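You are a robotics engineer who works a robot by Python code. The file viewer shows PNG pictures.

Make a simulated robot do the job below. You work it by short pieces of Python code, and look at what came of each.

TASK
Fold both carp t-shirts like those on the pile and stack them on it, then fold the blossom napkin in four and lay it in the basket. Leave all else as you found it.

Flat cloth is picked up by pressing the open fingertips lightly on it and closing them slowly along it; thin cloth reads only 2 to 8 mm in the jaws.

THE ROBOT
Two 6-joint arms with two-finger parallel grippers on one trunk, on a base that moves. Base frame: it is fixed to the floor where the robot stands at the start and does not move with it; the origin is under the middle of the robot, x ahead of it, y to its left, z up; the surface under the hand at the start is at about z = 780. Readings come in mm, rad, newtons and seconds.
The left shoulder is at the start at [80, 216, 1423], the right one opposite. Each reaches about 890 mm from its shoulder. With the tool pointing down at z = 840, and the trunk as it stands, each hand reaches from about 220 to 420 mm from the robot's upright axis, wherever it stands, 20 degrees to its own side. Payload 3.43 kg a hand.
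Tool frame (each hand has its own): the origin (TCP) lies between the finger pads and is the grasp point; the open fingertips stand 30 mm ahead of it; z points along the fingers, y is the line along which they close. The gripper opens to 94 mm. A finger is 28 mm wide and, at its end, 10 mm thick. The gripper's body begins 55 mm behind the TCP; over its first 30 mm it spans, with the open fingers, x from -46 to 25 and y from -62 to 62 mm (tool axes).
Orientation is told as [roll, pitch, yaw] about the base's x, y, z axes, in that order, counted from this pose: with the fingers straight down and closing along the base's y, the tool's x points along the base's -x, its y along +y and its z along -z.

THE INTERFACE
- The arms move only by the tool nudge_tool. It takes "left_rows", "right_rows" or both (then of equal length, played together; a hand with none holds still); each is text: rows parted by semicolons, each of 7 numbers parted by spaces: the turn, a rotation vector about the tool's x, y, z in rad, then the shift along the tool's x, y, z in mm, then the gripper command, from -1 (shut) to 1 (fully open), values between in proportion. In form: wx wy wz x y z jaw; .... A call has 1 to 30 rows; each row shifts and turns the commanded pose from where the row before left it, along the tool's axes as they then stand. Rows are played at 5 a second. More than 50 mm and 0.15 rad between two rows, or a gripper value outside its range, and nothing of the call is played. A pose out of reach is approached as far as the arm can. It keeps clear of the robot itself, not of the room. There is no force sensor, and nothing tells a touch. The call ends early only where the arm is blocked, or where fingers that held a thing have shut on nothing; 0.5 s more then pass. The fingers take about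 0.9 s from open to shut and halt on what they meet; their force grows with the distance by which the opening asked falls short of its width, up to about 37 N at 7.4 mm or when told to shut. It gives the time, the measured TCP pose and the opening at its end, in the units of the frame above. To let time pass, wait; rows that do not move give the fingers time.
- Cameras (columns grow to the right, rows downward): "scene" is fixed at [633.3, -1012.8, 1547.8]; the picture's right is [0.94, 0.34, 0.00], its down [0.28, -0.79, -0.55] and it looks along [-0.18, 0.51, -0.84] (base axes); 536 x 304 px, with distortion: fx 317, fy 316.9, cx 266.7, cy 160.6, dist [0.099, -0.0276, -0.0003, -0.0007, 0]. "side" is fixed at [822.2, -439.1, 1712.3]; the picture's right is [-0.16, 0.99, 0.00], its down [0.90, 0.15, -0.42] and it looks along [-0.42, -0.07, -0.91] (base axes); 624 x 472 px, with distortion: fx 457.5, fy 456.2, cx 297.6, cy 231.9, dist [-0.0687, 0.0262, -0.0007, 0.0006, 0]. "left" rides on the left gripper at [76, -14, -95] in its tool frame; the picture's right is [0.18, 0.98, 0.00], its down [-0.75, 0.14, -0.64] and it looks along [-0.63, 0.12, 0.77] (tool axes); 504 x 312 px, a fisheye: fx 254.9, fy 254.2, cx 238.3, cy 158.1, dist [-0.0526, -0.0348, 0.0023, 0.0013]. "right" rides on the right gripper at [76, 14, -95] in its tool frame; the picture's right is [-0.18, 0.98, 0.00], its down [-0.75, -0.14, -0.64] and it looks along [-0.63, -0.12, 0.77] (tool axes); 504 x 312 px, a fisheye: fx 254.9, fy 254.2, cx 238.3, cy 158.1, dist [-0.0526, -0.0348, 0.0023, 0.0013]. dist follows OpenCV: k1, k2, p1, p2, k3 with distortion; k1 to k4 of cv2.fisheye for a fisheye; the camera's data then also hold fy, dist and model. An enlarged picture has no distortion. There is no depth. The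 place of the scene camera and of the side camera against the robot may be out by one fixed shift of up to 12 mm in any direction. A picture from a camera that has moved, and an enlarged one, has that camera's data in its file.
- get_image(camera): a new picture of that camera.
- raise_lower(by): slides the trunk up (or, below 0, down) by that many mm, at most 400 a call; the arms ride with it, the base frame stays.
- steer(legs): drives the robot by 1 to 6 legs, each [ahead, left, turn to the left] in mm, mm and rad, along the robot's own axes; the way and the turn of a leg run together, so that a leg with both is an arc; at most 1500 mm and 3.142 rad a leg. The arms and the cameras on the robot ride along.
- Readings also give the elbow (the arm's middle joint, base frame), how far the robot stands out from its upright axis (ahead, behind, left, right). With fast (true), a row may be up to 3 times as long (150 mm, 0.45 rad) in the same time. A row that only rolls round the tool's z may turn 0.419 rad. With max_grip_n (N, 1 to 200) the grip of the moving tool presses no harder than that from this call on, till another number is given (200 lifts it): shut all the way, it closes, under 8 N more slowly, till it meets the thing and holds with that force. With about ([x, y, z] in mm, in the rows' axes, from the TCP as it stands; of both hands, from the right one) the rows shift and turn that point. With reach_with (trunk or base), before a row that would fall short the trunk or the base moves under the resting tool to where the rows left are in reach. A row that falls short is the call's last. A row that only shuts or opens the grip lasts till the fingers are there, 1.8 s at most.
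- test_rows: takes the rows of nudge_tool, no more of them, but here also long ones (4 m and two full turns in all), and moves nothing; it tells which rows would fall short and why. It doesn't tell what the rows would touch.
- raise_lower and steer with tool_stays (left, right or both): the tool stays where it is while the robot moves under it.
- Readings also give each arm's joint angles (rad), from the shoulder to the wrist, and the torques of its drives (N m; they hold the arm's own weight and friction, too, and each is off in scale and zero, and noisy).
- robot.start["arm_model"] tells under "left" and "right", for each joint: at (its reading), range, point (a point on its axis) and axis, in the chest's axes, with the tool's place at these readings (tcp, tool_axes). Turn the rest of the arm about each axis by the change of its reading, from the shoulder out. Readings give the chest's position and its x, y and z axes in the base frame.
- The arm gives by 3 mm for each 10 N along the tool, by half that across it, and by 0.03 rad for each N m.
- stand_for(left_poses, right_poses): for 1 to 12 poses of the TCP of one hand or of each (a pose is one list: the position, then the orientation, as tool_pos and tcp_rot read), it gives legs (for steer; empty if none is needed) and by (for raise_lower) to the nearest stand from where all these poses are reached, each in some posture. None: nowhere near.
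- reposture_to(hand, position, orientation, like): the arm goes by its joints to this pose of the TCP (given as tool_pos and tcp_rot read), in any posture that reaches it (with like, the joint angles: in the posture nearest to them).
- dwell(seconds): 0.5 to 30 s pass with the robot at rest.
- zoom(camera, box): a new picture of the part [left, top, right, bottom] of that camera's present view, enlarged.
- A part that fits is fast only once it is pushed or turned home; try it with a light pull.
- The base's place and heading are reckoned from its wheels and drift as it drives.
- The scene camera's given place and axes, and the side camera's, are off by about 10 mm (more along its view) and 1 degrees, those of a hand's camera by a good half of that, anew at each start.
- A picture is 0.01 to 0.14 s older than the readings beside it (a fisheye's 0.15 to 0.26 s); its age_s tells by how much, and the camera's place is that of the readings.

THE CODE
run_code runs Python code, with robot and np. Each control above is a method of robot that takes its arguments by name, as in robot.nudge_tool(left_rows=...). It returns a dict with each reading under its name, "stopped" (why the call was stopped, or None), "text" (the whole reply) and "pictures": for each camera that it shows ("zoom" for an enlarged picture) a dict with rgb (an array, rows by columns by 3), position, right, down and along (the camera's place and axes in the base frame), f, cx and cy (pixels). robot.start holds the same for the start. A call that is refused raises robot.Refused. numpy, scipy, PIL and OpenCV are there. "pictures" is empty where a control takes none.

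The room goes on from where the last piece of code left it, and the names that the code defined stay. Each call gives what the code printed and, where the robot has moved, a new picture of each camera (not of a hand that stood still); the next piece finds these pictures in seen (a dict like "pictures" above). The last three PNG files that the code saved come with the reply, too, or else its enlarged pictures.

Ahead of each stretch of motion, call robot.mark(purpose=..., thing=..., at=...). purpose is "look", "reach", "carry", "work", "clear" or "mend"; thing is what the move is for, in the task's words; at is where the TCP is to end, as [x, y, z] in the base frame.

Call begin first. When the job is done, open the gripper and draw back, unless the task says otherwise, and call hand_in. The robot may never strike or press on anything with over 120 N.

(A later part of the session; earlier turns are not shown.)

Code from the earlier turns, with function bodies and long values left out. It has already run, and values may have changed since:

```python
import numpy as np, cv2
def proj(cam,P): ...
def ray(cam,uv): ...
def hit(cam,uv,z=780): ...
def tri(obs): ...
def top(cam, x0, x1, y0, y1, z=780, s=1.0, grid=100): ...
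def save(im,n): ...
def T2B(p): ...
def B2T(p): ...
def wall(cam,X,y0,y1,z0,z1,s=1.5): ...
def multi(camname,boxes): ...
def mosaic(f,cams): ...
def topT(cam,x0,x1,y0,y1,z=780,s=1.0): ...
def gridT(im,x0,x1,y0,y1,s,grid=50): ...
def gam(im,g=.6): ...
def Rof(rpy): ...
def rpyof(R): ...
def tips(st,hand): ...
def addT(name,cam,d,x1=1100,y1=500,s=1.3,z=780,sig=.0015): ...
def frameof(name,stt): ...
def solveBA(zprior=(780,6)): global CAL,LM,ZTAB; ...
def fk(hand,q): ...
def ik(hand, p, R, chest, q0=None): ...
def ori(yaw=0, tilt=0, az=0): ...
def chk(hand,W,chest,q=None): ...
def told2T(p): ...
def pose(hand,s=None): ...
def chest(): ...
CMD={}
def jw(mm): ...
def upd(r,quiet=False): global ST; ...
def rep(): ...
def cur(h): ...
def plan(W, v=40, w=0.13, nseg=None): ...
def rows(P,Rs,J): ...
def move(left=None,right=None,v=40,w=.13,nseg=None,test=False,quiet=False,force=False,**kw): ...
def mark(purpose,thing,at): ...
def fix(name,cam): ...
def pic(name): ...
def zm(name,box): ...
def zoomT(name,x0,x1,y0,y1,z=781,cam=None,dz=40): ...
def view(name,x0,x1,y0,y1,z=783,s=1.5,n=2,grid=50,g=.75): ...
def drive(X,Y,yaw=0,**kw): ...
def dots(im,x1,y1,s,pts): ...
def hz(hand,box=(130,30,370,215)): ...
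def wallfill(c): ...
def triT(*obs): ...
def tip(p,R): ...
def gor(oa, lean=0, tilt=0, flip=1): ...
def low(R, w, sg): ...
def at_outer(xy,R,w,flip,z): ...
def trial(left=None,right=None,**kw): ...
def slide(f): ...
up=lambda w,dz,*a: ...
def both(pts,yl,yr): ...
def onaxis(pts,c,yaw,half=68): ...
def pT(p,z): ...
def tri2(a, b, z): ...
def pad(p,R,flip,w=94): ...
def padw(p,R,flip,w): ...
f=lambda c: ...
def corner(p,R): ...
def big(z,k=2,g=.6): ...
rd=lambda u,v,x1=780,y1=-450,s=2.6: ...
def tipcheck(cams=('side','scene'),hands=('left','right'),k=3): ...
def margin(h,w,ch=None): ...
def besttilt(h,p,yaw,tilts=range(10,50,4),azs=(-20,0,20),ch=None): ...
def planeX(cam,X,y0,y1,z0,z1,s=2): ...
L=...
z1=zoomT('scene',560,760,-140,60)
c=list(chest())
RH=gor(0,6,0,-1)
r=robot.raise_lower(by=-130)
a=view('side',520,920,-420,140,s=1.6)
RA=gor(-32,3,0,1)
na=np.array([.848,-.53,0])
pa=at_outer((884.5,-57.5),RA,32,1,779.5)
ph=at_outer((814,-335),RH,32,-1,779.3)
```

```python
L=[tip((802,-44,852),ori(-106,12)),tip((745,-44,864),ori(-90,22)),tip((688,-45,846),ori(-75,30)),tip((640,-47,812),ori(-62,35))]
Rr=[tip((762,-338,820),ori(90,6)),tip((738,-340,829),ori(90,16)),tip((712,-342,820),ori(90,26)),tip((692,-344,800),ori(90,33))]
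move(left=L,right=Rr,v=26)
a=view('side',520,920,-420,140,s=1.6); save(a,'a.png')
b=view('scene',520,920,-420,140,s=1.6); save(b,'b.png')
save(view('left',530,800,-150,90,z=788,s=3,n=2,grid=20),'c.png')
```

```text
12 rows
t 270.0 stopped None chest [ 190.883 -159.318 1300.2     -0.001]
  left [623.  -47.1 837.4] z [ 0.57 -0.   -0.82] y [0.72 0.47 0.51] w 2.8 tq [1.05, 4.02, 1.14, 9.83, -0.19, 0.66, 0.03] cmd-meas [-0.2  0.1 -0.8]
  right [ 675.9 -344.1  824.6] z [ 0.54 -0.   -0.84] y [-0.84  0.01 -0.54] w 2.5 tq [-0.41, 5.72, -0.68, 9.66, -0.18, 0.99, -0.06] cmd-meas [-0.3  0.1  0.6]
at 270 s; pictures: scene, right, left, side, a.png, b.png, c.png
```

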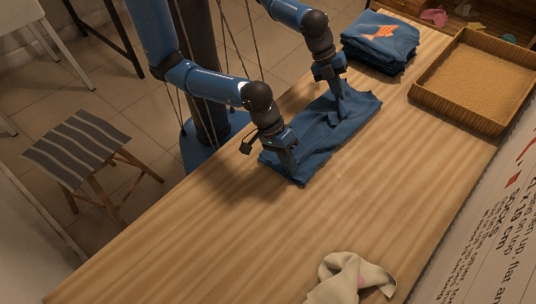

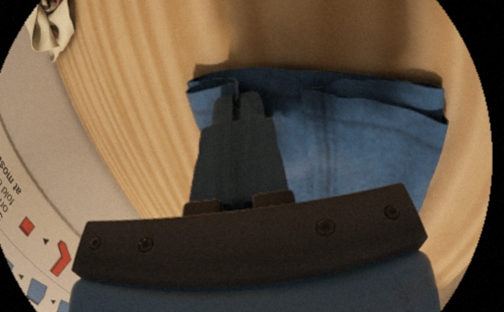

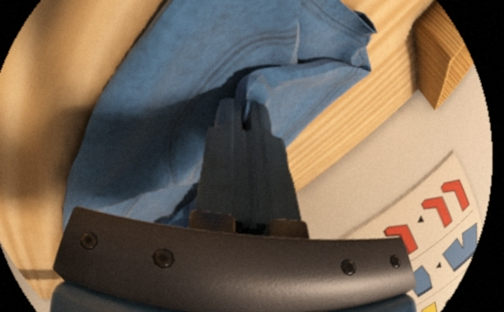

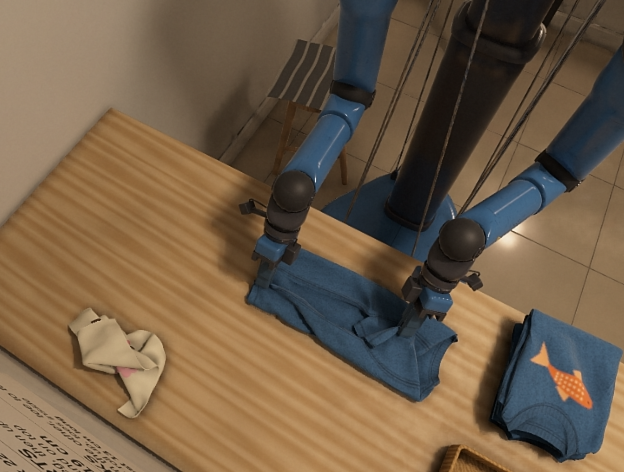

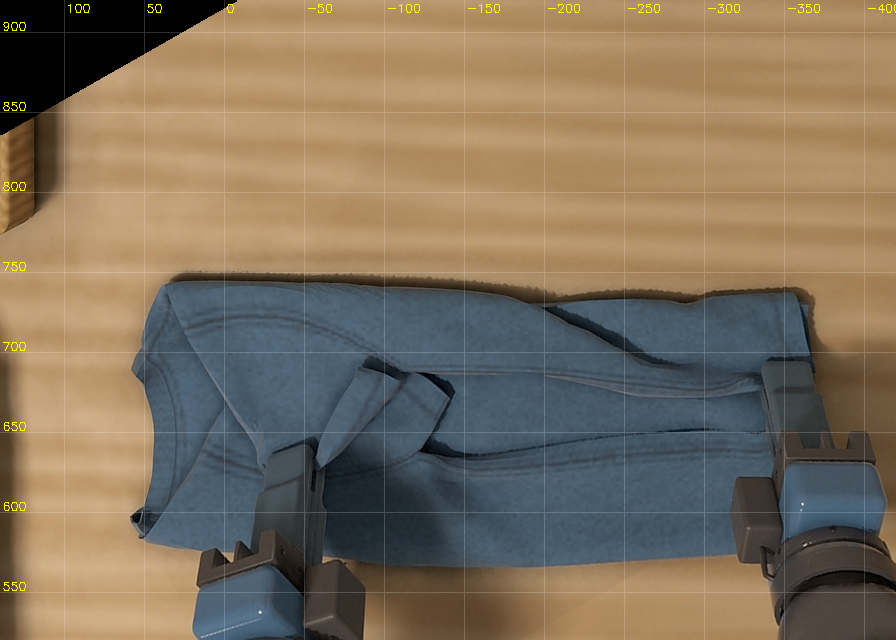

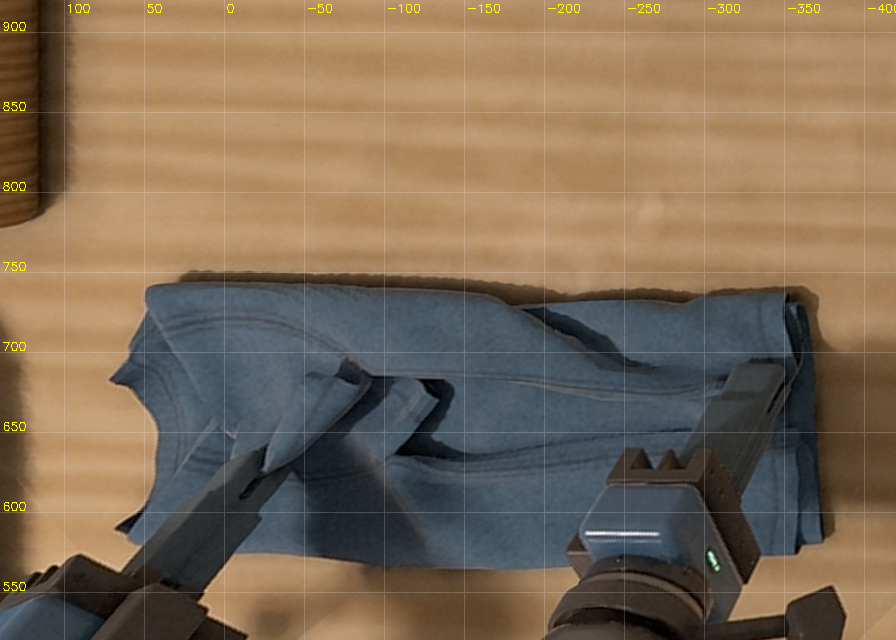

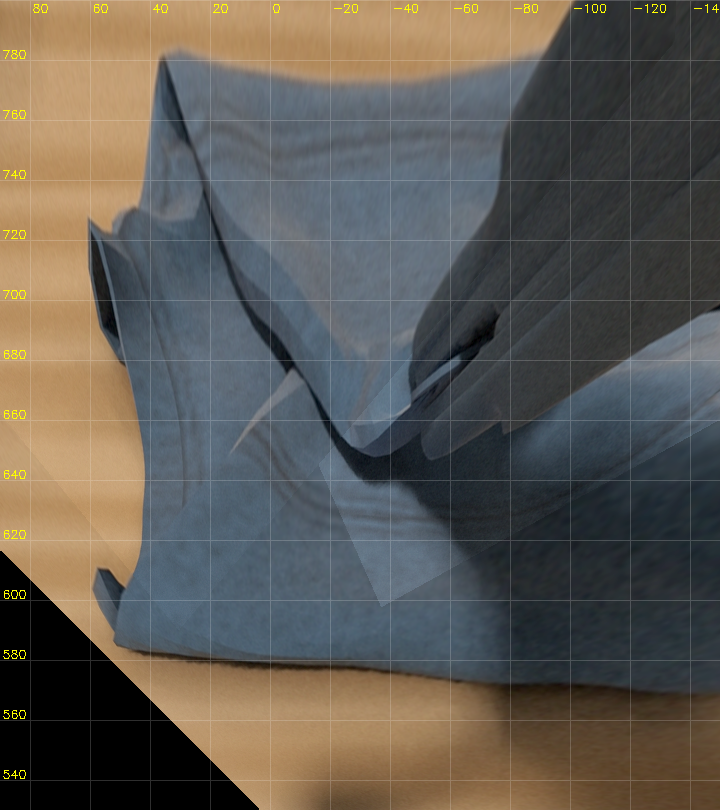

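```python
move(left=[tip((618,-53,800),ori(-62,38))],right=[tip((685,-350,793),ori(90,37))],nseg=[3],quiet=True)
mark('clear','carp t-shirt',(572,-62,830))
move(left=[tip((617,-53,803),ori(-62,38))+(16,),tip((590,-66,806),ori(-62,36))+(20,)],right=[tip((684,-350,796),ori(90,37))+(16,),tip((656,-350,802),ori(90,35))+(20,)],nseg=[2,2],quiet=True)
RS=gor(60,0,0,1)
mark('mend','carp t-shirt',(615,22,865))
move(left=[tip((585,-45,838),ori(-55,28))+(26,),tip((615,18,838),ori(-30,8,0))+(28,)],right=[tip((648,-346,828),ori(90,28))+(16,),tip((652,-335,838),ori(90,15))+(6,)],v=30)
a=view('side',520,820,-420,140,s=1.6); save(a,'a.png')
b=view('scene',520,820,-420,140,s=1.6); save(b,'b.png')
save(view('left',530,770,-130,90,z=790,s=3.3,n=2,grid=20),'c.png')
```

```text
7 rows
t 276.1 stopped None chest [ 191.737 -159.323 1300.2     -0.001]
  left [612.2  18.6 867.9] z [ 0.13 -0.   -0.99] y [0.5  0.86 0.07] w 26.0 tq [0.72, 5.66, 0.95, 8.03, -0.02, 0.3, -0.03] cmd-meas [-1.3 -0.6 -0.2]
  right [ 644.3 -334.7  866.7] z [ 0.25 -0.01 -0.97] y [-0.97  0.   -0.25] w 6.8 tq [-0.11, 6.44, -0.55, 8.81, -0.15, 0.54, -0.04] cmd-meas [-0.1 -0.3  0.3]
at 276 s; pictures: scene, right, left, side, a.png, b.png, c.png
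```

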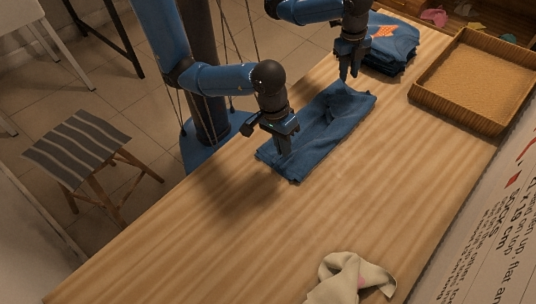

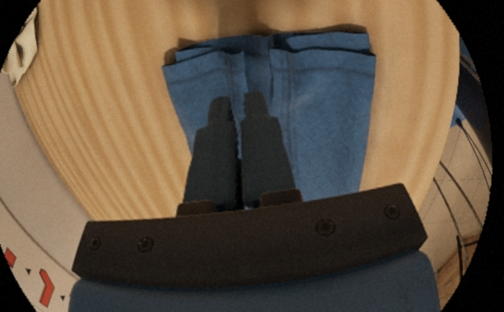

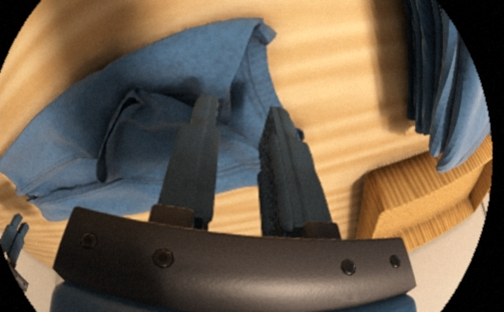

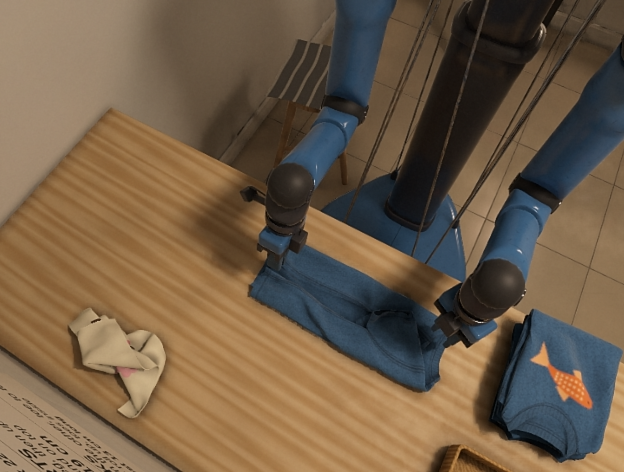

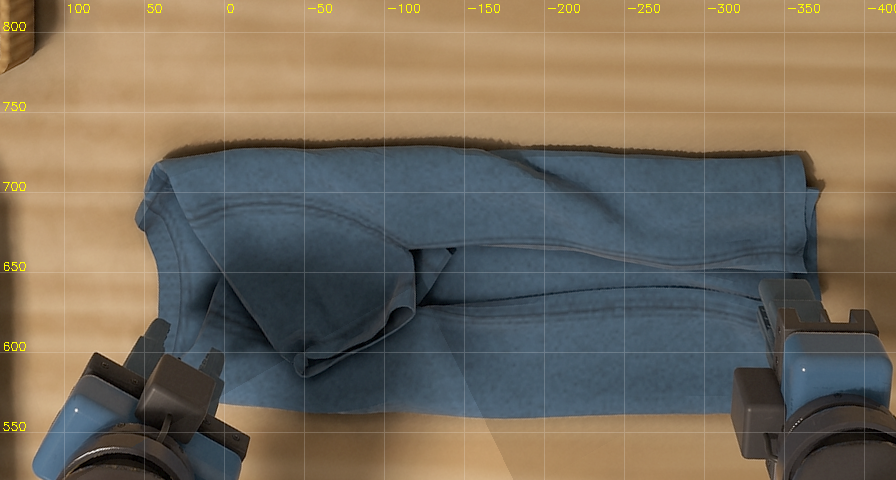

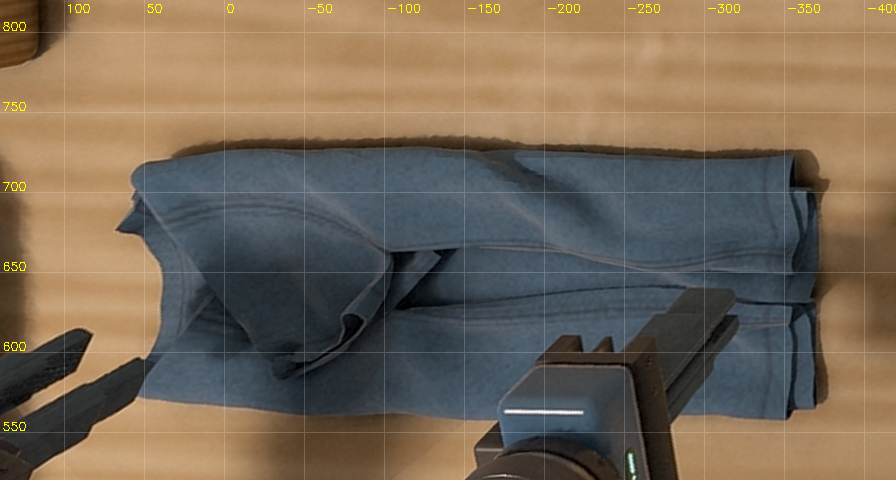

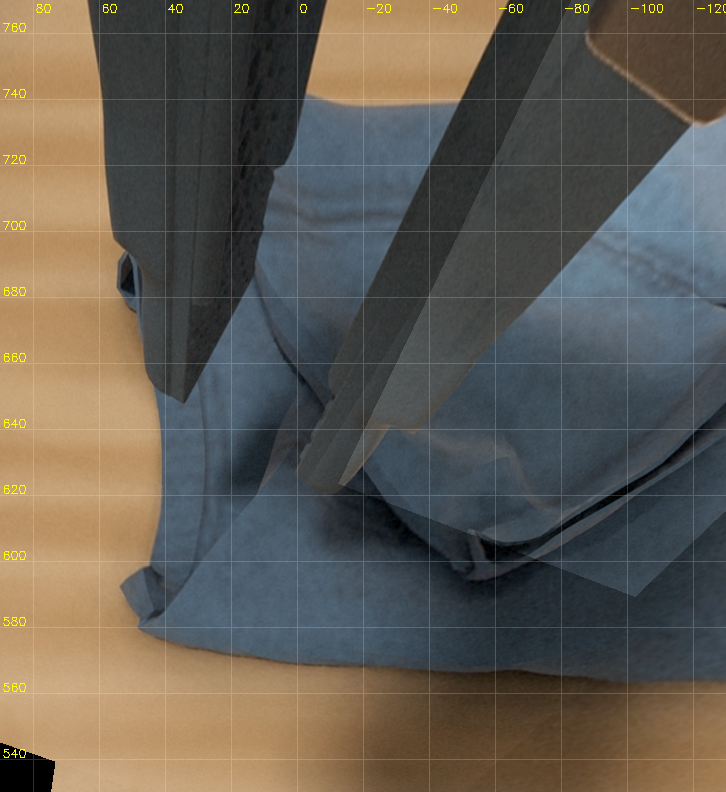

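```python
mark('reach','carp t-shirt',(643,12,812))
drive(235,-45,0,tool_stays='both')
save(tipcheck(),'a.png')
```

```text
t 279.1 stopped None chest [ 235.024  -45.58  1300.2      0.001]
  left [612.1  17.9 867.2] z [ 0.13 -0.   -0.99] y [0.5  0.86 0.07] w 26.0 tq [1.07, 6.11, 1.13, 8.39, 0.02, 0.2, -0.05] 
  right [ 644.5 -335.8  866.7] z [ 0.25 -0.   -0.97] y [-0.97  0.   -0.25] w 6.8 tq [-0.54, 4.76, -0.61, 8.88, -0.08, 0.51, -0.04]
at 279 s; pictures: scene, side, a.png
```

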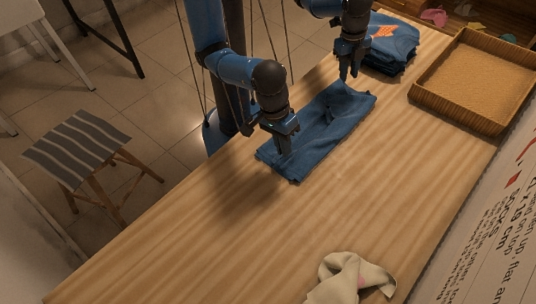

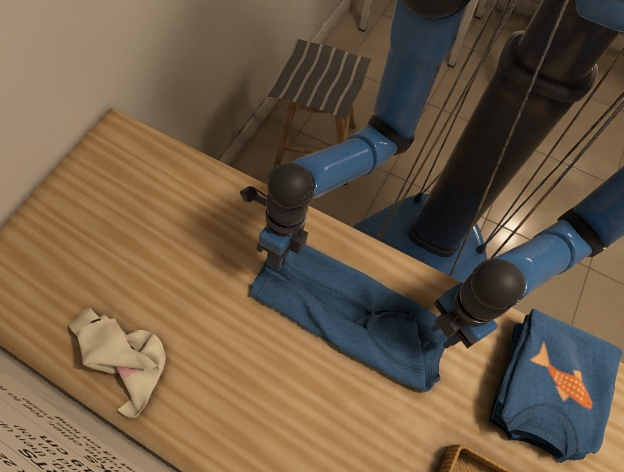

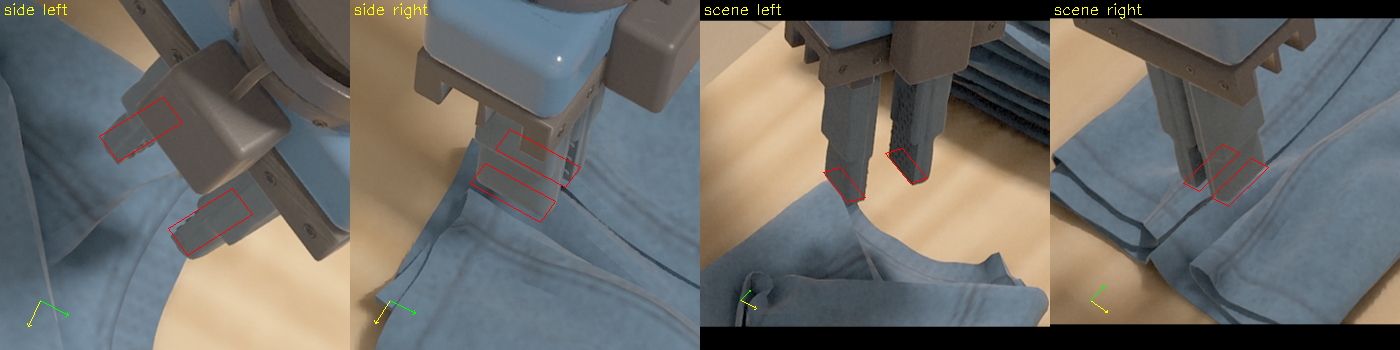

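```python
P1=np.array([643,12.]);P2=np.array([644,-345.]);C0=(P1+P2)/2;C1=np.array([709,-47.])
def rotpath(yl,yr,zl=811.2,zr=813.3,n=8,tot=90.7):
    L=[];Rr=[]
    for f in np.linspace(0,1,n+1):
        a=np.radians(tot*f); M=np.array([[np.cos(a),-np.sin(a)],[np.sin(a),np.cos(a)]])
        c=C0+(C1-C0)*np.array([1-(1-f)**1.4,f])
        L.append(((*(c+M@(P1-C0)),zl),ori(yl+tot*f),0)); Rr.append(((*(c+M@(P2-C0)),zr),ori(yr+tot*f),0))
    return L,Rr
for yl,yr in((-90,15),(-75,30),(-60,45)):
    L,Rr=rotpath(yl,yr); print(yl,[round(margin('left',w)[0],2) for w in L]); print(yr,[round(margin('right',w)[0],2) for w in Rr])
print(L[-1][0],Rr[-1][0])
for cz in (1300,1260,1230):
    c=list(chest()); c[2]=cz
    print(cz,[round(margin('left',w,c)[0],2) for w in (((897,23,814),gor(0,6,0,1)),tip((840,23,890),ori(-90,15)),tip((760,23,960),ori(-90,30)),tip((700,23,980),ori(-90,40)),L[-1])])
```

```text
-90 [np.float64(0.08), np.float64(0.07), np.float64(0.07), np.float64(0.07), np.float64(0.07), np.float64(0.07), np.float64(0.07), np.float64(0.07), np.float64(0.07)]
15 [np.float64(0.06), np.float64(0.08), np.float64(0.11), np.float64(0.16), np.float64(0.21), np.float64(0.28), np.float64(0.36), np.float64(0.45), np.float64(0.52)]
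-75 [np.float64(0.08), np.float64(0.07), np.float64(0.07), np.float64(0.07), np.float64(0.07), np.float64(0.07), np.float64(0.07), np.float64(0.07), np.float64(0.07)]
30 [np.float64(0.06), np.float64(0.08), np.float64(0.11), np.float64(0.16), np.float64(0.21), np.float64(0.28), np.float64(0.36), np.float64(0.45), np.float64(0.52)]
-60 [np.float64(0.08), np.float64(0.07), np.float64(0.07), np.float64(0.07), np.float64(0.07), np.float64(0.07), np.float64(0.07), np.float64(0.07), np.float64(0.07)]
45 [np.float64(0.06), np.float64(0.08), np.float64(0.11), np.float64(0.16), np.float64(0.21), np.float64(0.28), np.float64(0.36), np.float64(0.45), np.float64(0.52)]
(np.float64(530.519430016027), np.float64(-49.680697333921856), 811.2) (np.float64(887.480569983973), np.float64(-44.319302666078144), 813.3)
1300 [np.float64(0.31), np.float64(0.17), np.float64(0.1), np.float64(0.14), np.float64(0.07)]
1260 [np.float64(0.35), np.float64(0.06), np.float64(-0.03), np.float64(0.04), np.float64(-0.11)]
1230 [np.float64(0.24), np.float64(-0.03), np.float64(-0.18), np.float64(-0.09), np.float64(-0.27)]
at 279 s; pictures: none, as the robot has not moved
```

```python
L,Rr=rotpath(-75,30)
up=lambda w,d:(np.array(w[0])+[0,0,d],w[1],w[2])
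move(left=[up(L[0],22),L[0]],right=[up(Rr[0],22),Rr[0]],v=[30,11],w=.14)
mark('work','carp t-shirt',L[-1][0])
move(left=L[1:],right=Rr[1:],nseg=[3,2,2,2,2,2,2,3])
a=view('side',450,960,-220,120,s=1.8); save(a,'a.png')
b=view('scene',450,960,-220,120,s=1.8); save(b,'b.png')
```

```text
10 rows
t 281.6 stopped None chest [ 233.632  -45.56  1300.4      0.001]
  left [642.5  12.  814.2] z [ 0. -0. -1.] y [0.97 0.25 0.  ] w 0.0 tq [0.51, 5.41, 1.12, 6.19, 0.08, 0.29, 0.02] cmd-meas [ 0.5  0.  -3. ]
  right [ 643.5 -344.8  814.5] z [ 0. -0. -1.] y [-0.5   0.87 -0.  ] w 0.0 tq [-0.52, 5.3, -0.66, 7.84, -0.09, 0.03, -0.08] cmd-meas [ 0.5 -0.2 -1.2]
18 rows
t 285.7 stopped None chest [ 233.75   -45.303 1300.2      0.   ]
  left [530.3 -48.7 814.2] z [ 0.  0. -1.] y [-0.26  0.96  0.  ] w 0.0 tq [-0.04, 3.42, 1.02, 5.36, 0.45, 0.42, -0.04] cmd-meas [ 0.2 -1.  -3. ]
  right [886.9 -44.  814.6] z [ 0. -0. -1.] y [-0.86 -0.51  0.  ] w 0.0 tq [-0.91, 17.09, -0.42, 8.41, -0.02, -0.06, -0.08] cmd-meas [ 0.6 -0.3 -1.3]
at 286 s; pictures: scene, right, left, side, a.png, b.png
```

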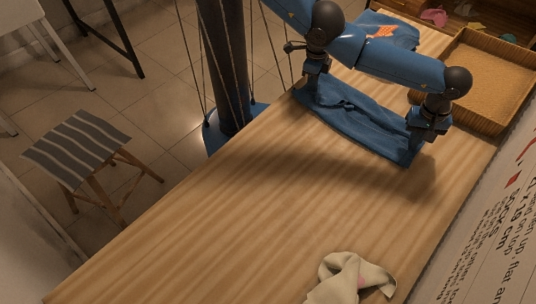

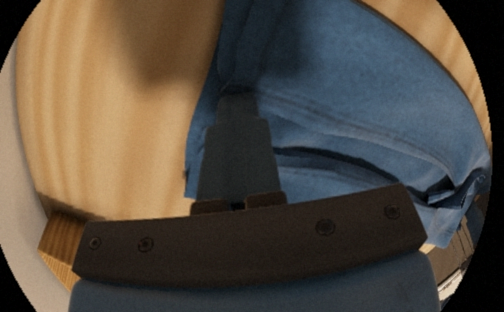

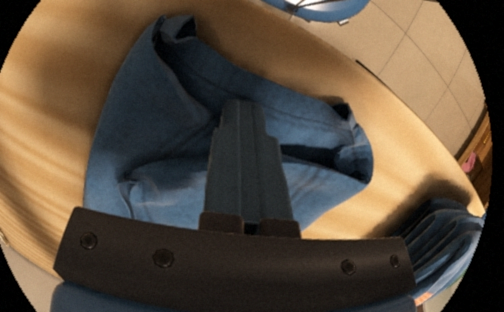

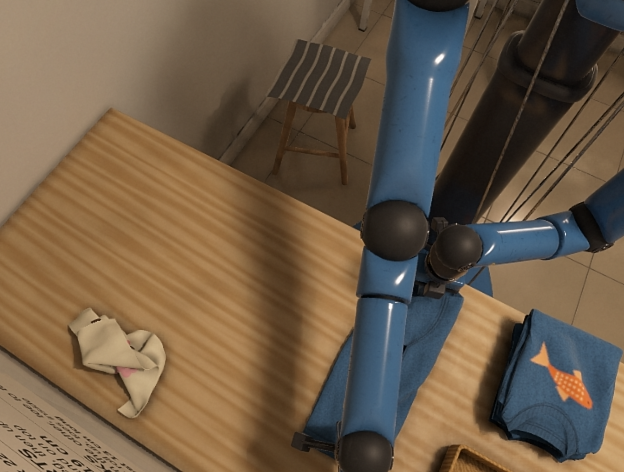

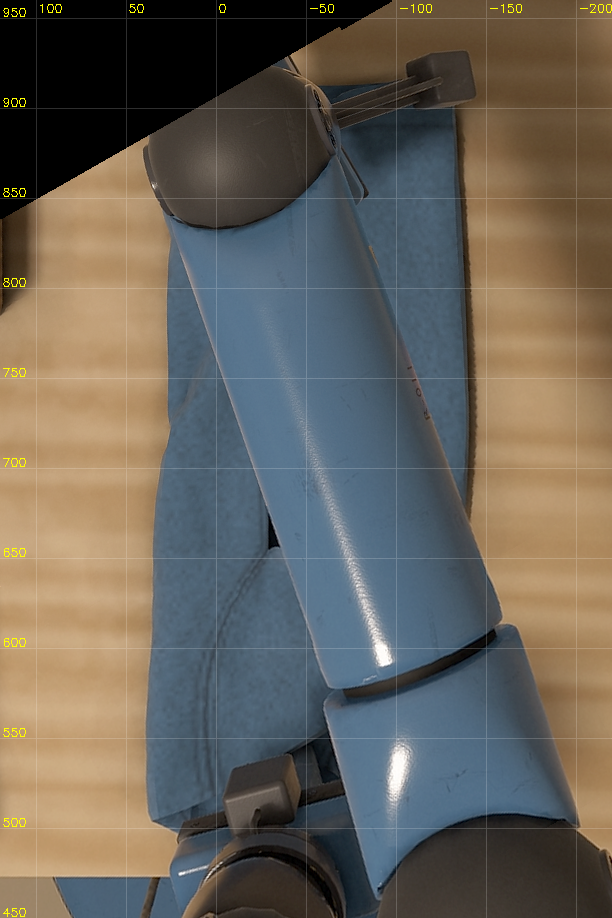

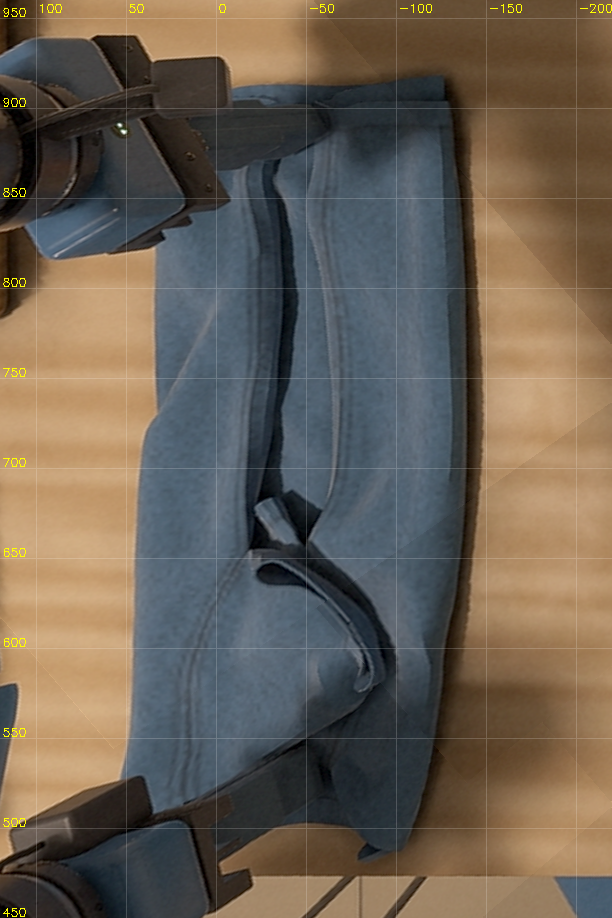

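```python
RL=gor(0,6,0,1); RR=gor(0,6,0,-1)
mark('reach','carp t-shirt',(903,16,858))
move(left=[((535,-48,848),ori(12,4),6),((700,0,885),ori(-40,12),24),((903,16,860),RL,38)],right=[((888,-47,846),ori(119),6),((895,-112,864),ori(100,0),24),((903,-122,860),RR,38)],v=42,w=.145)
a=view('side',450,960,-220,120,s=1.8); save(a,'a.png')
b=view('scene',450,960,-220,120,s=1.8); save(b,'b.png')
save(np.hstack([view('left',850,950,-50,60,z=786,s=4,n=1,grid=20),view('right',850,950,-160,-50,z=786,s=4,n=1,grid=20)]),'c.png')
```

```text
TEST 15 rows: left hand would fall short: row 2 (row 2: joint 5 at its end (1 is at the shoulder); short by 9.0 mm and 0.07 rad; no clear posture reaches the last pose from here; it does with the base 100.0 mm ahead and 0.0 to the left; it does with the tool turned by [-0.471, -0.227, 0.035] rad about the base axes; with reach_with the robot looks for a place from which the rows are in reach)
Traceback (most recent call last):
  File "code115", line 3, in <module>
    move(left=[((535,-48,848),ori(12,4),6),((700,0,885),ori(-40,12),24),((903,16,860),RL,38)],right=[((888,-47,846),ori(119),6),((895,-112,864),ori(100,0),24),((903,-122,860),RR,38)],v=42,w=.145)
    ~~~~^^^^^^^^^^^^^^^^^^^^^^^^^^^^^^^^^^^^^^^^^^^^^^^^^^^^^^^^^^^^^^^^^^^^^^^^^^^^^^^^^^^^^^^^^^^^^^^^^^^^^^^^^^^^^^^^^^^^^^^^^^^^^^^^^^^^^^^^^^^^^^^^^^^^^^^^^^^^^^^^^^^^^^^^^^^^^^^^^^^^^^^^^^^
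  File "code10", line 59, in move
    raise RuntimeError('not in reach')
RuntimeError: not in reach
at 286 s; pictures: scene, side
```

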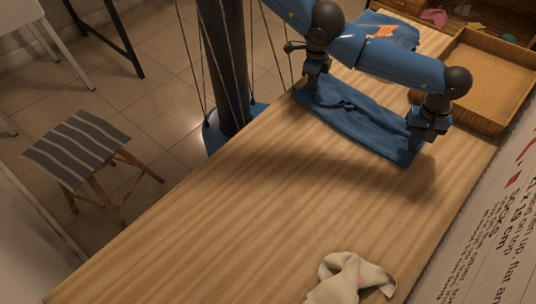

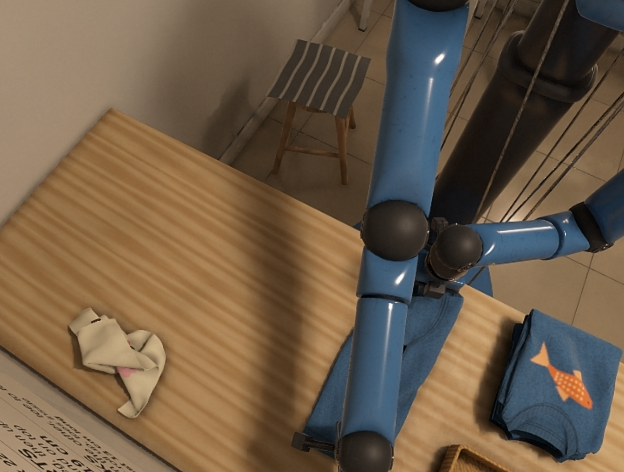

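```python
move(left=[tip((533,-50,812),ori(13,13,-40))+(4,),tip((610,-32,848),ori(-8,22,-30))+(12,),tip((770,4,850),ori(-52,12,-10))+(28,),((903,16,860),RL,38)],
     right=[((888,-47,846),ori(119),4),((890,-85,862),ori(111,0),12),((897,-120,864),ori(99,-2),28),((903,-122,860),RR,38)],v=42,w=.145)
a=view('side',450,960,-220,120,s=1.8); save(a,'a.png')
b=view('scene',450,960,-220,120,s=1.8); save(b,'b.png')
save(np.hstack([view('left',850,950,-50,60,z=786,s=4,n=1,grid=20),view('right',850,950,-160,-50,z=786,s=4,n=1,grid=20)]),'c.png')
```

```text
17 rows
t 289.5 stopped None chest [ 235.291  -46.015 1300.1      0.001]
  left [902.8  15.7 860.4] z [-0.11  0.   -0.99] y [ 0.99 -0.   -0.11] w 36.6 tq [0.67, 17.21, 1.09, 8.73, -0.09, -0.08, 0.03] cmd-meas [ 0.2  0.3 -0.4]
  right [ 903.5 -121.9  859.9] z [-0.1  -0.   -0.99] y [-0.99  0.    0.1 ] w 38.1 tq [-0.15, 18.93, -0.64, 8.8, -0.03, -0.16, -0.11] cmd-meas [-0.5 -0.1  0.1]
at 290 s; pictures: scene, right, left, side, a.png, b.png, c.png
```

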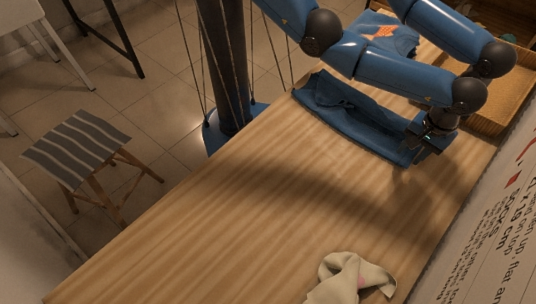

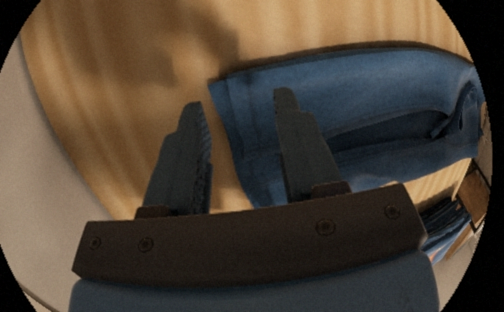

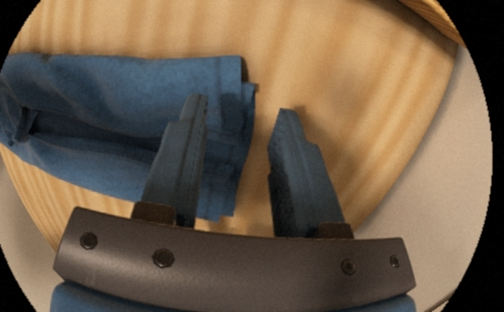

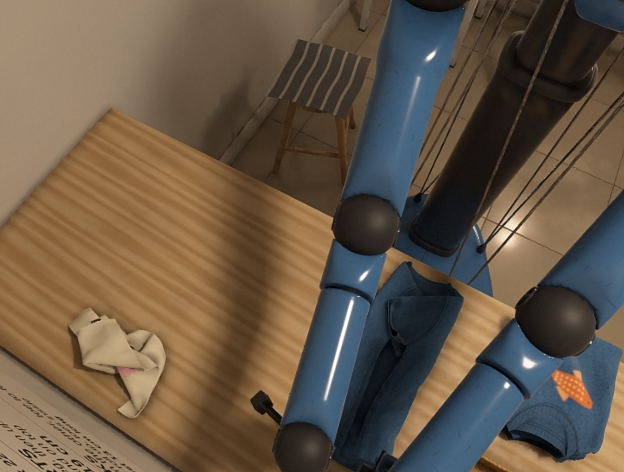

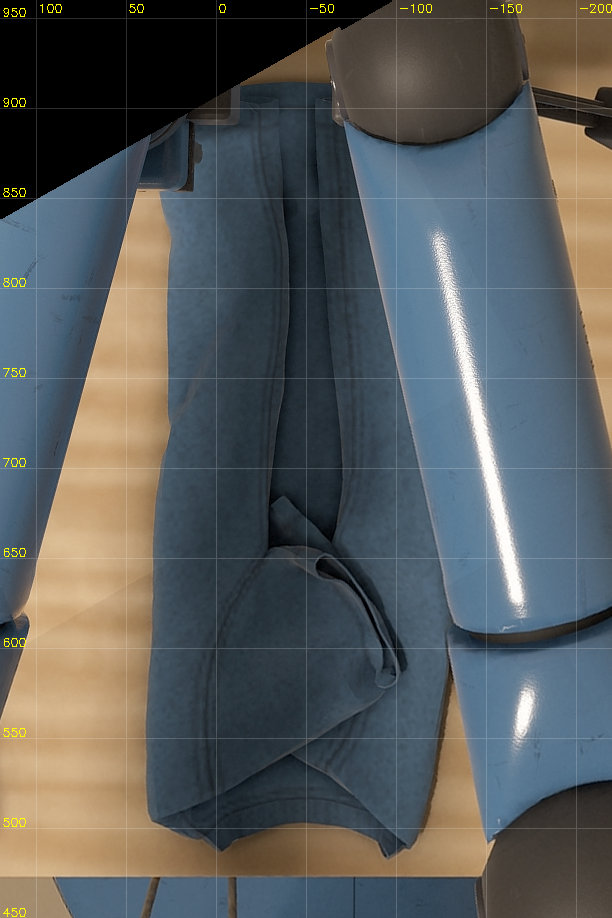

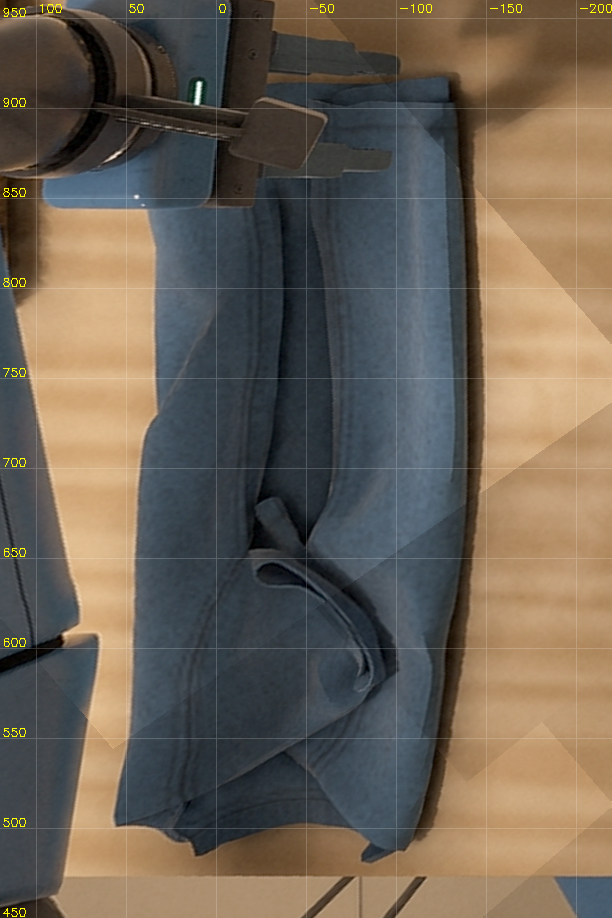

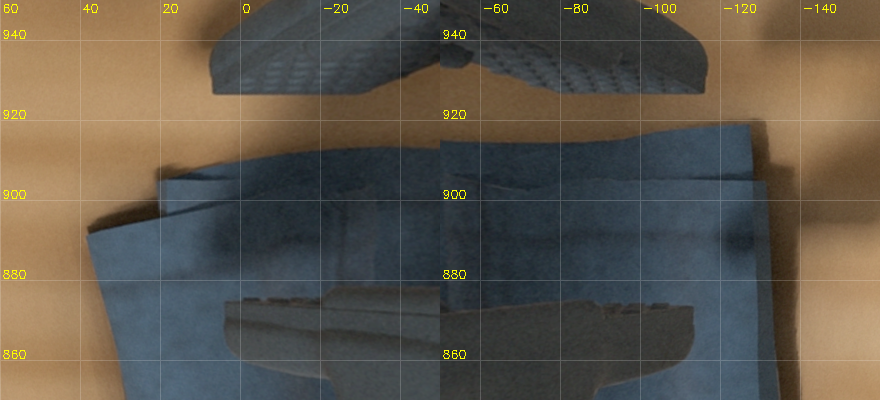

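```python
pl=at_outer((914,18),RL,42,1,779.5); pr=at_outer((923,-118),RR,44,-1,779.5); print(pl,pr)
move(left=[(pl,RL,42)],right=[(pr,RR,44)],v=14)
mark('work','carp t-shirt',(490,25,820))
move(left=[(pl+[-18,0,1.5],RL,0)]*2,right=[(pr+[-19,0,1.5],RR,0)]*2,nseg=[5,1])
move(left=[tip((866,18,830),ori(-90,2))+(0,)],right=[tip((872,-118,830),ori(90,2))+(0,)],v=20)
save(hz('left',(100,10,400,240)),'c.png');save(hz('right',(100,10,400,240)),'d.png')
z1=zoomT('scene',800,920,-150,40); save(big(z1,2),'e.png')
```

```text
[896.251  18.    812.367] [ 904.256 -118.     812.472]
TEST 4 rows: right hand would fall short: row 4 (row 4: the arm is stretched; short by 8.0 mm and 0.0 rad; the last pose is in reach with the trunk moved by -50.0 mm; with reach_with the robot looks for a place from which the rows are in reach)
Traceback (most recent call last):
  File "code117", line 2, in <module>
    move(left=[(pl,RL,42)],right=[(pr,RR,44)],v=14)
    ~~~~^^^^^^^^^^^^^^^^^^^^^^^^^^^^^^^^^^^^^^^^^^^
  File "code10", line 59, in move
    raise RuntimeError('not in reach')
RuntimeError: not in reach
at 290 s; pictures: scene, side
```

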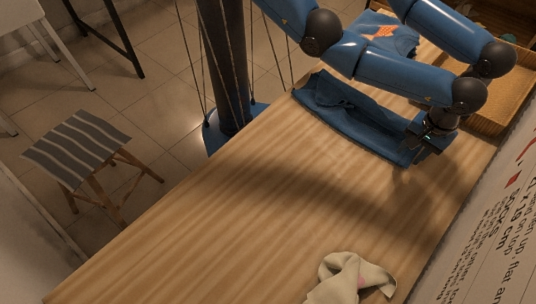

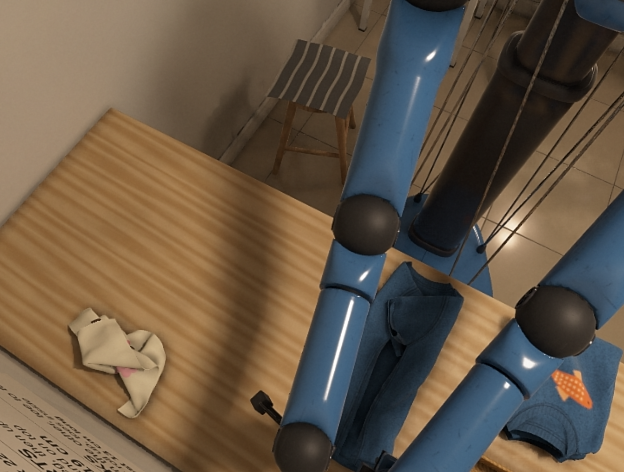

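```python
r=robot.raise_lower(by=-30);CMD.clear();upd(r)
move(left=[(pl,RL,42)],right=[(pr,RR,44)],v=10)
mark('work','carp t-shirt',(490,25,820))
move(left=[(pl+[-18,0,1.5],RL,0)]*2,right=[(pr+[-19,0,1.5],RR,0)]*2,nseg=[5,1])
move(left=[tip((866,18,830),ori(-90,2))+(0,)],right=[tip((872,-118,830),ori(90,2))+(0,)],v=20)
save(hz('left',(100,10,400,240)),'c.png');save(hz('right',(100,10,400,240)),'d.png')
z1=zoomT('scene',800,920,-150,40); save(big(z1,2),'e.png')
```

```text
t 290.6 stopped None chest [ 234.239  -45.762 1269.9      0.   ]
  left [902.4  16.1 831.6] z [-0.1  -0.   -0.99] y [ 0.99  0.   -0.1 ] w 36.6 tq [0.65, 16.95, 1.16, 8.21, 0.03, 0.11, -0.03] 
  right [ 902.7 -121.7  831.4] z [-0.1   0.   -0.99] y [-0.99  0.    0.1 ] w 38.1 tq [0.48, 18.25, -0.41, 8.91, -0.12, -0.1, -0.1] 
3 rows
t 291.9 stopped None chest [ 233.513  -45.816 1269.9      0.001]
  left [896.3  17.9 813.9] z [-0.1  -0.   -0.99] y [ 0.99  0.   -0.1 ] w 42.8 tq [0.69, 15.42, 0.98, 6.84, 0.01, 0.23, 0.0] cmd-meas [-0.   0.1 -1.5]
  right [ 904.  -118.6  813.2] z [-0.1   0.   -0.99] y [-0.99  0.    0.1 ] w 44.0 tq [-0.51, 17.83, -0.68, 7.58, -0.1, -0.18, 0.0] cmd-meas [ 0.3  0.6 -0.7]
6 rows
t 293.6 stopped None chest [ 234.298  -45.634 1269.8      0.001]
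  left [878.8  17.9 814.4] z [-0.1  -0.   -0.99] y [ 0.99  0.   -0.1 ] w 3.7 tq [0.4, 14.26, 0.99, 7.59, -0.01, 0.04, 0.02] cmd-meas [-0.5  0.1 -0.5]
  right [ 884.6 -118.7  814. ] z [-0.11  0.   -0.99] y [-0.99 -0.    0.11] w 4.7 tq [0.26, 17.08, -0.71, 8.27, -0.16, -0.23, -0.02] cmd-meas [ 0.6  0.7 -0. ]
3 rows
t 294.7 stopped None chest [ 235.281  -45.699 1269.9      0.   ]
  left [864.8  18.  858.8] z [ 0.04 -0.   -1.  ] y [ 1.   -0.    0.04] w 3.7 tq [0.91, 15.27, 1.0, 8.72, 0.01, 0.11, -0.05] cmd-meas [0.1 0.  1.2]
  right [ 870.9 -118.3  859.3] z [ 0.03 -0.   -1.  ] y [-1.   -0.   -0.03] w 4.7 tq [-0.37, 17.16, -0.55, 8.58, -0.12, 0.25, -0.03] cmd-meas [0.  0.3 0.7]
at 295 s; pictures: scene, right, left, side, c.png, d.png, e.png
```

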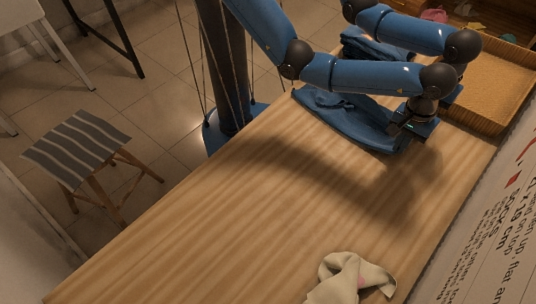

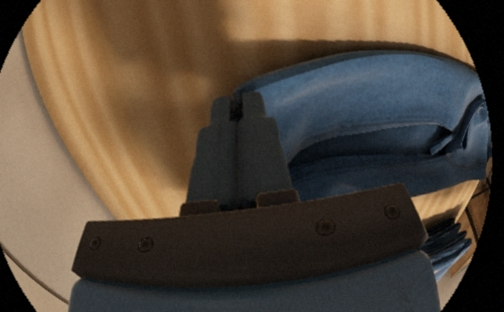

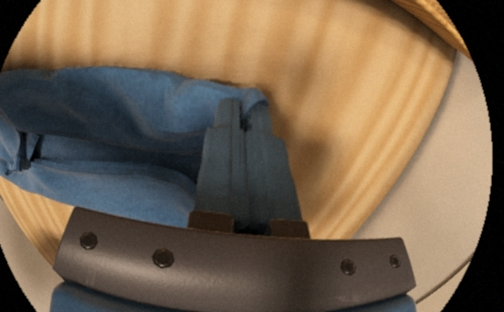

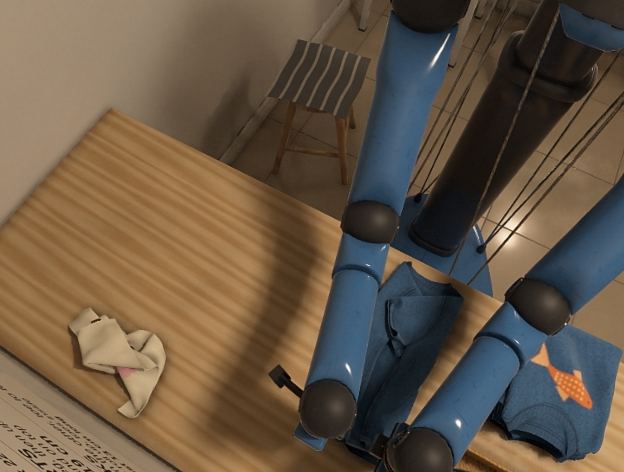

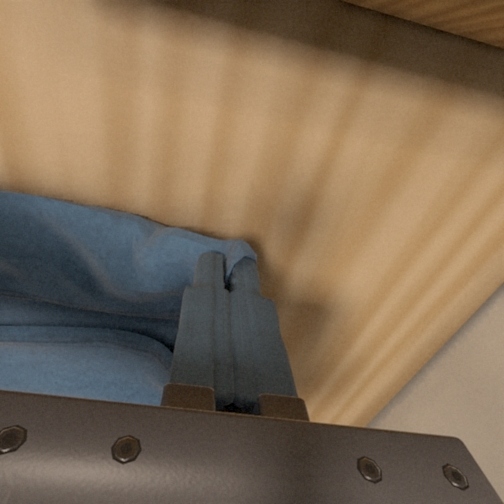

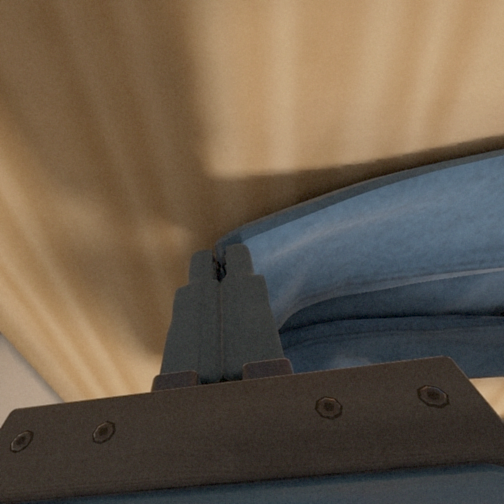

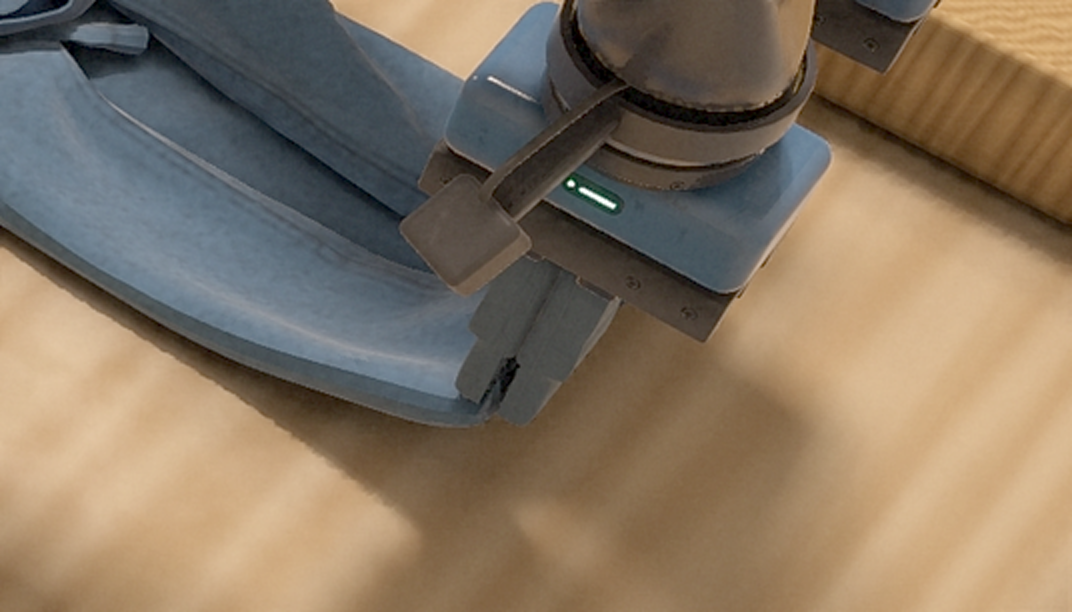

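```python
for cz in (1270,1310,1350):
    c=[235,-45,cz,0]; c2=[95,-45,cz,0]
    print(cz,[round(margin('left',w,c)[0],2) for w in (tip((830,18,862),ori(-90,10)),tip((780,18,892),ori(-90,22)))],
      [round(margin('left',w,c2)[0],2) for w in (tip((570,22,868),ori(-90,34)),tip((497,25,806),ori(-90,46)),tip((465,25,812),ori(-90,46)),tip((480,25,850),ori(-90,38)),((680,22,865),gor(0,9,0,1)),((680,22,816),gor(0,9,0,1)),tip((620,22,900),ori(-90,20)),tip((640,22,1000),ori(-90,36)),tip((715,22,1090),ori(-90,40)),tip((715,22,1120),ori(-90,45)))])
```

```text
1270 [np.float64(0.09), np.float64(0.1)] [np.float64(0.33), np.float64(0.33), np.float64(0.28), np.float64(0.17), np.float64(-0.1), np.float64(0.1), np.float64(0.02), np.float64(0.03), np.float64(-0.01), np.float64(0.01)]
1310 [np.float64(0.19), np.float64(0.22)] [np.float64(0.42), np.float64(0.45), np.float64(0.4), np.float64(0.27), np.float64(0.07), np.float64(0.22), np.float64(0.14), np.float64(0.15), np.float64(0.09), np.float64(0.11)]
1350 [np.float64(0.31), np.float64(0.33)] [np.float64(0.51), np.float64(0.58), np.float64(0.52), np.float64(0.39), np.float64(0.19), np.float64(0.36), np.float64(0.26), np.float64(0.27), np.float64(0.19), np.float64(0.21)]
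at 295 s; pictures: none, as the robot has not moved
```

```python
move(**both([(815,846,14)],19,-117),v=24,quiet=True)
r=robot.raise_lower(by=58);CMD.clear();upd(r,True)
drive(95,-45,0)
move(**both([(595,884,28),(535,845,40),(503,816,46)],26,-110),v=[30,28,18])
a=view('side',430,760,-180,100,z=790,s=2.4); save(a,'a.png')
b=view('scene',430,760,-180,100,z=790,s=2.4); save(b,'b.png')
save(np.hstack([hz('left',(100,10,400,240)),hz('right',(100,10,400,240))]),'c.png')
```

```text
t 299.7 stopped None chest [  96.194  -44.448 1328.1      0.   ]
  left [669.   20.3 932.4] z [ 0.25 -0.   -0.97] y [ 0.97 -0.    0.25] w 3.7 tq [0.7, 12.11, 0.95, 8.76, -0.08, 0.35, -0.04] 
  right [ 669.3 -116.4  932.3] z [ 0.24  0.   -0.97] y [-0.97 -0.   -0.24] w 4.7 tq [-0.11, 13.27, -0.76, 8.53, -0.15, 0.57, -0.06] 
10 rows
t 302.4 stopped None chest [  96.313  -44.191 1328.1      0.   ]
  left [481.7  26.1 836.5] z [ 0.72 -0.   -0.69] y [0.69 0.   0.72] w 3.7 tq [1.05, 2.33, 1.19, 10.05, -0.48, 0.53, -0.07] cmd-meas [-0.3 -0.1  0.3]
  right [ 481.9 -109.9  837. ] z [ 0.72 -0.   -0.7 ] y [-0.7   0.   -0.72] w 4.3 tq [-0.85, 1.08, -0.71, 10.07, -0.62, 0.86, 0.01] cmd-meas [-0.5 -0.1 -0.2]
at 303 s; pictures: scene, right, left, side, a.png, b.png, c.png
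```

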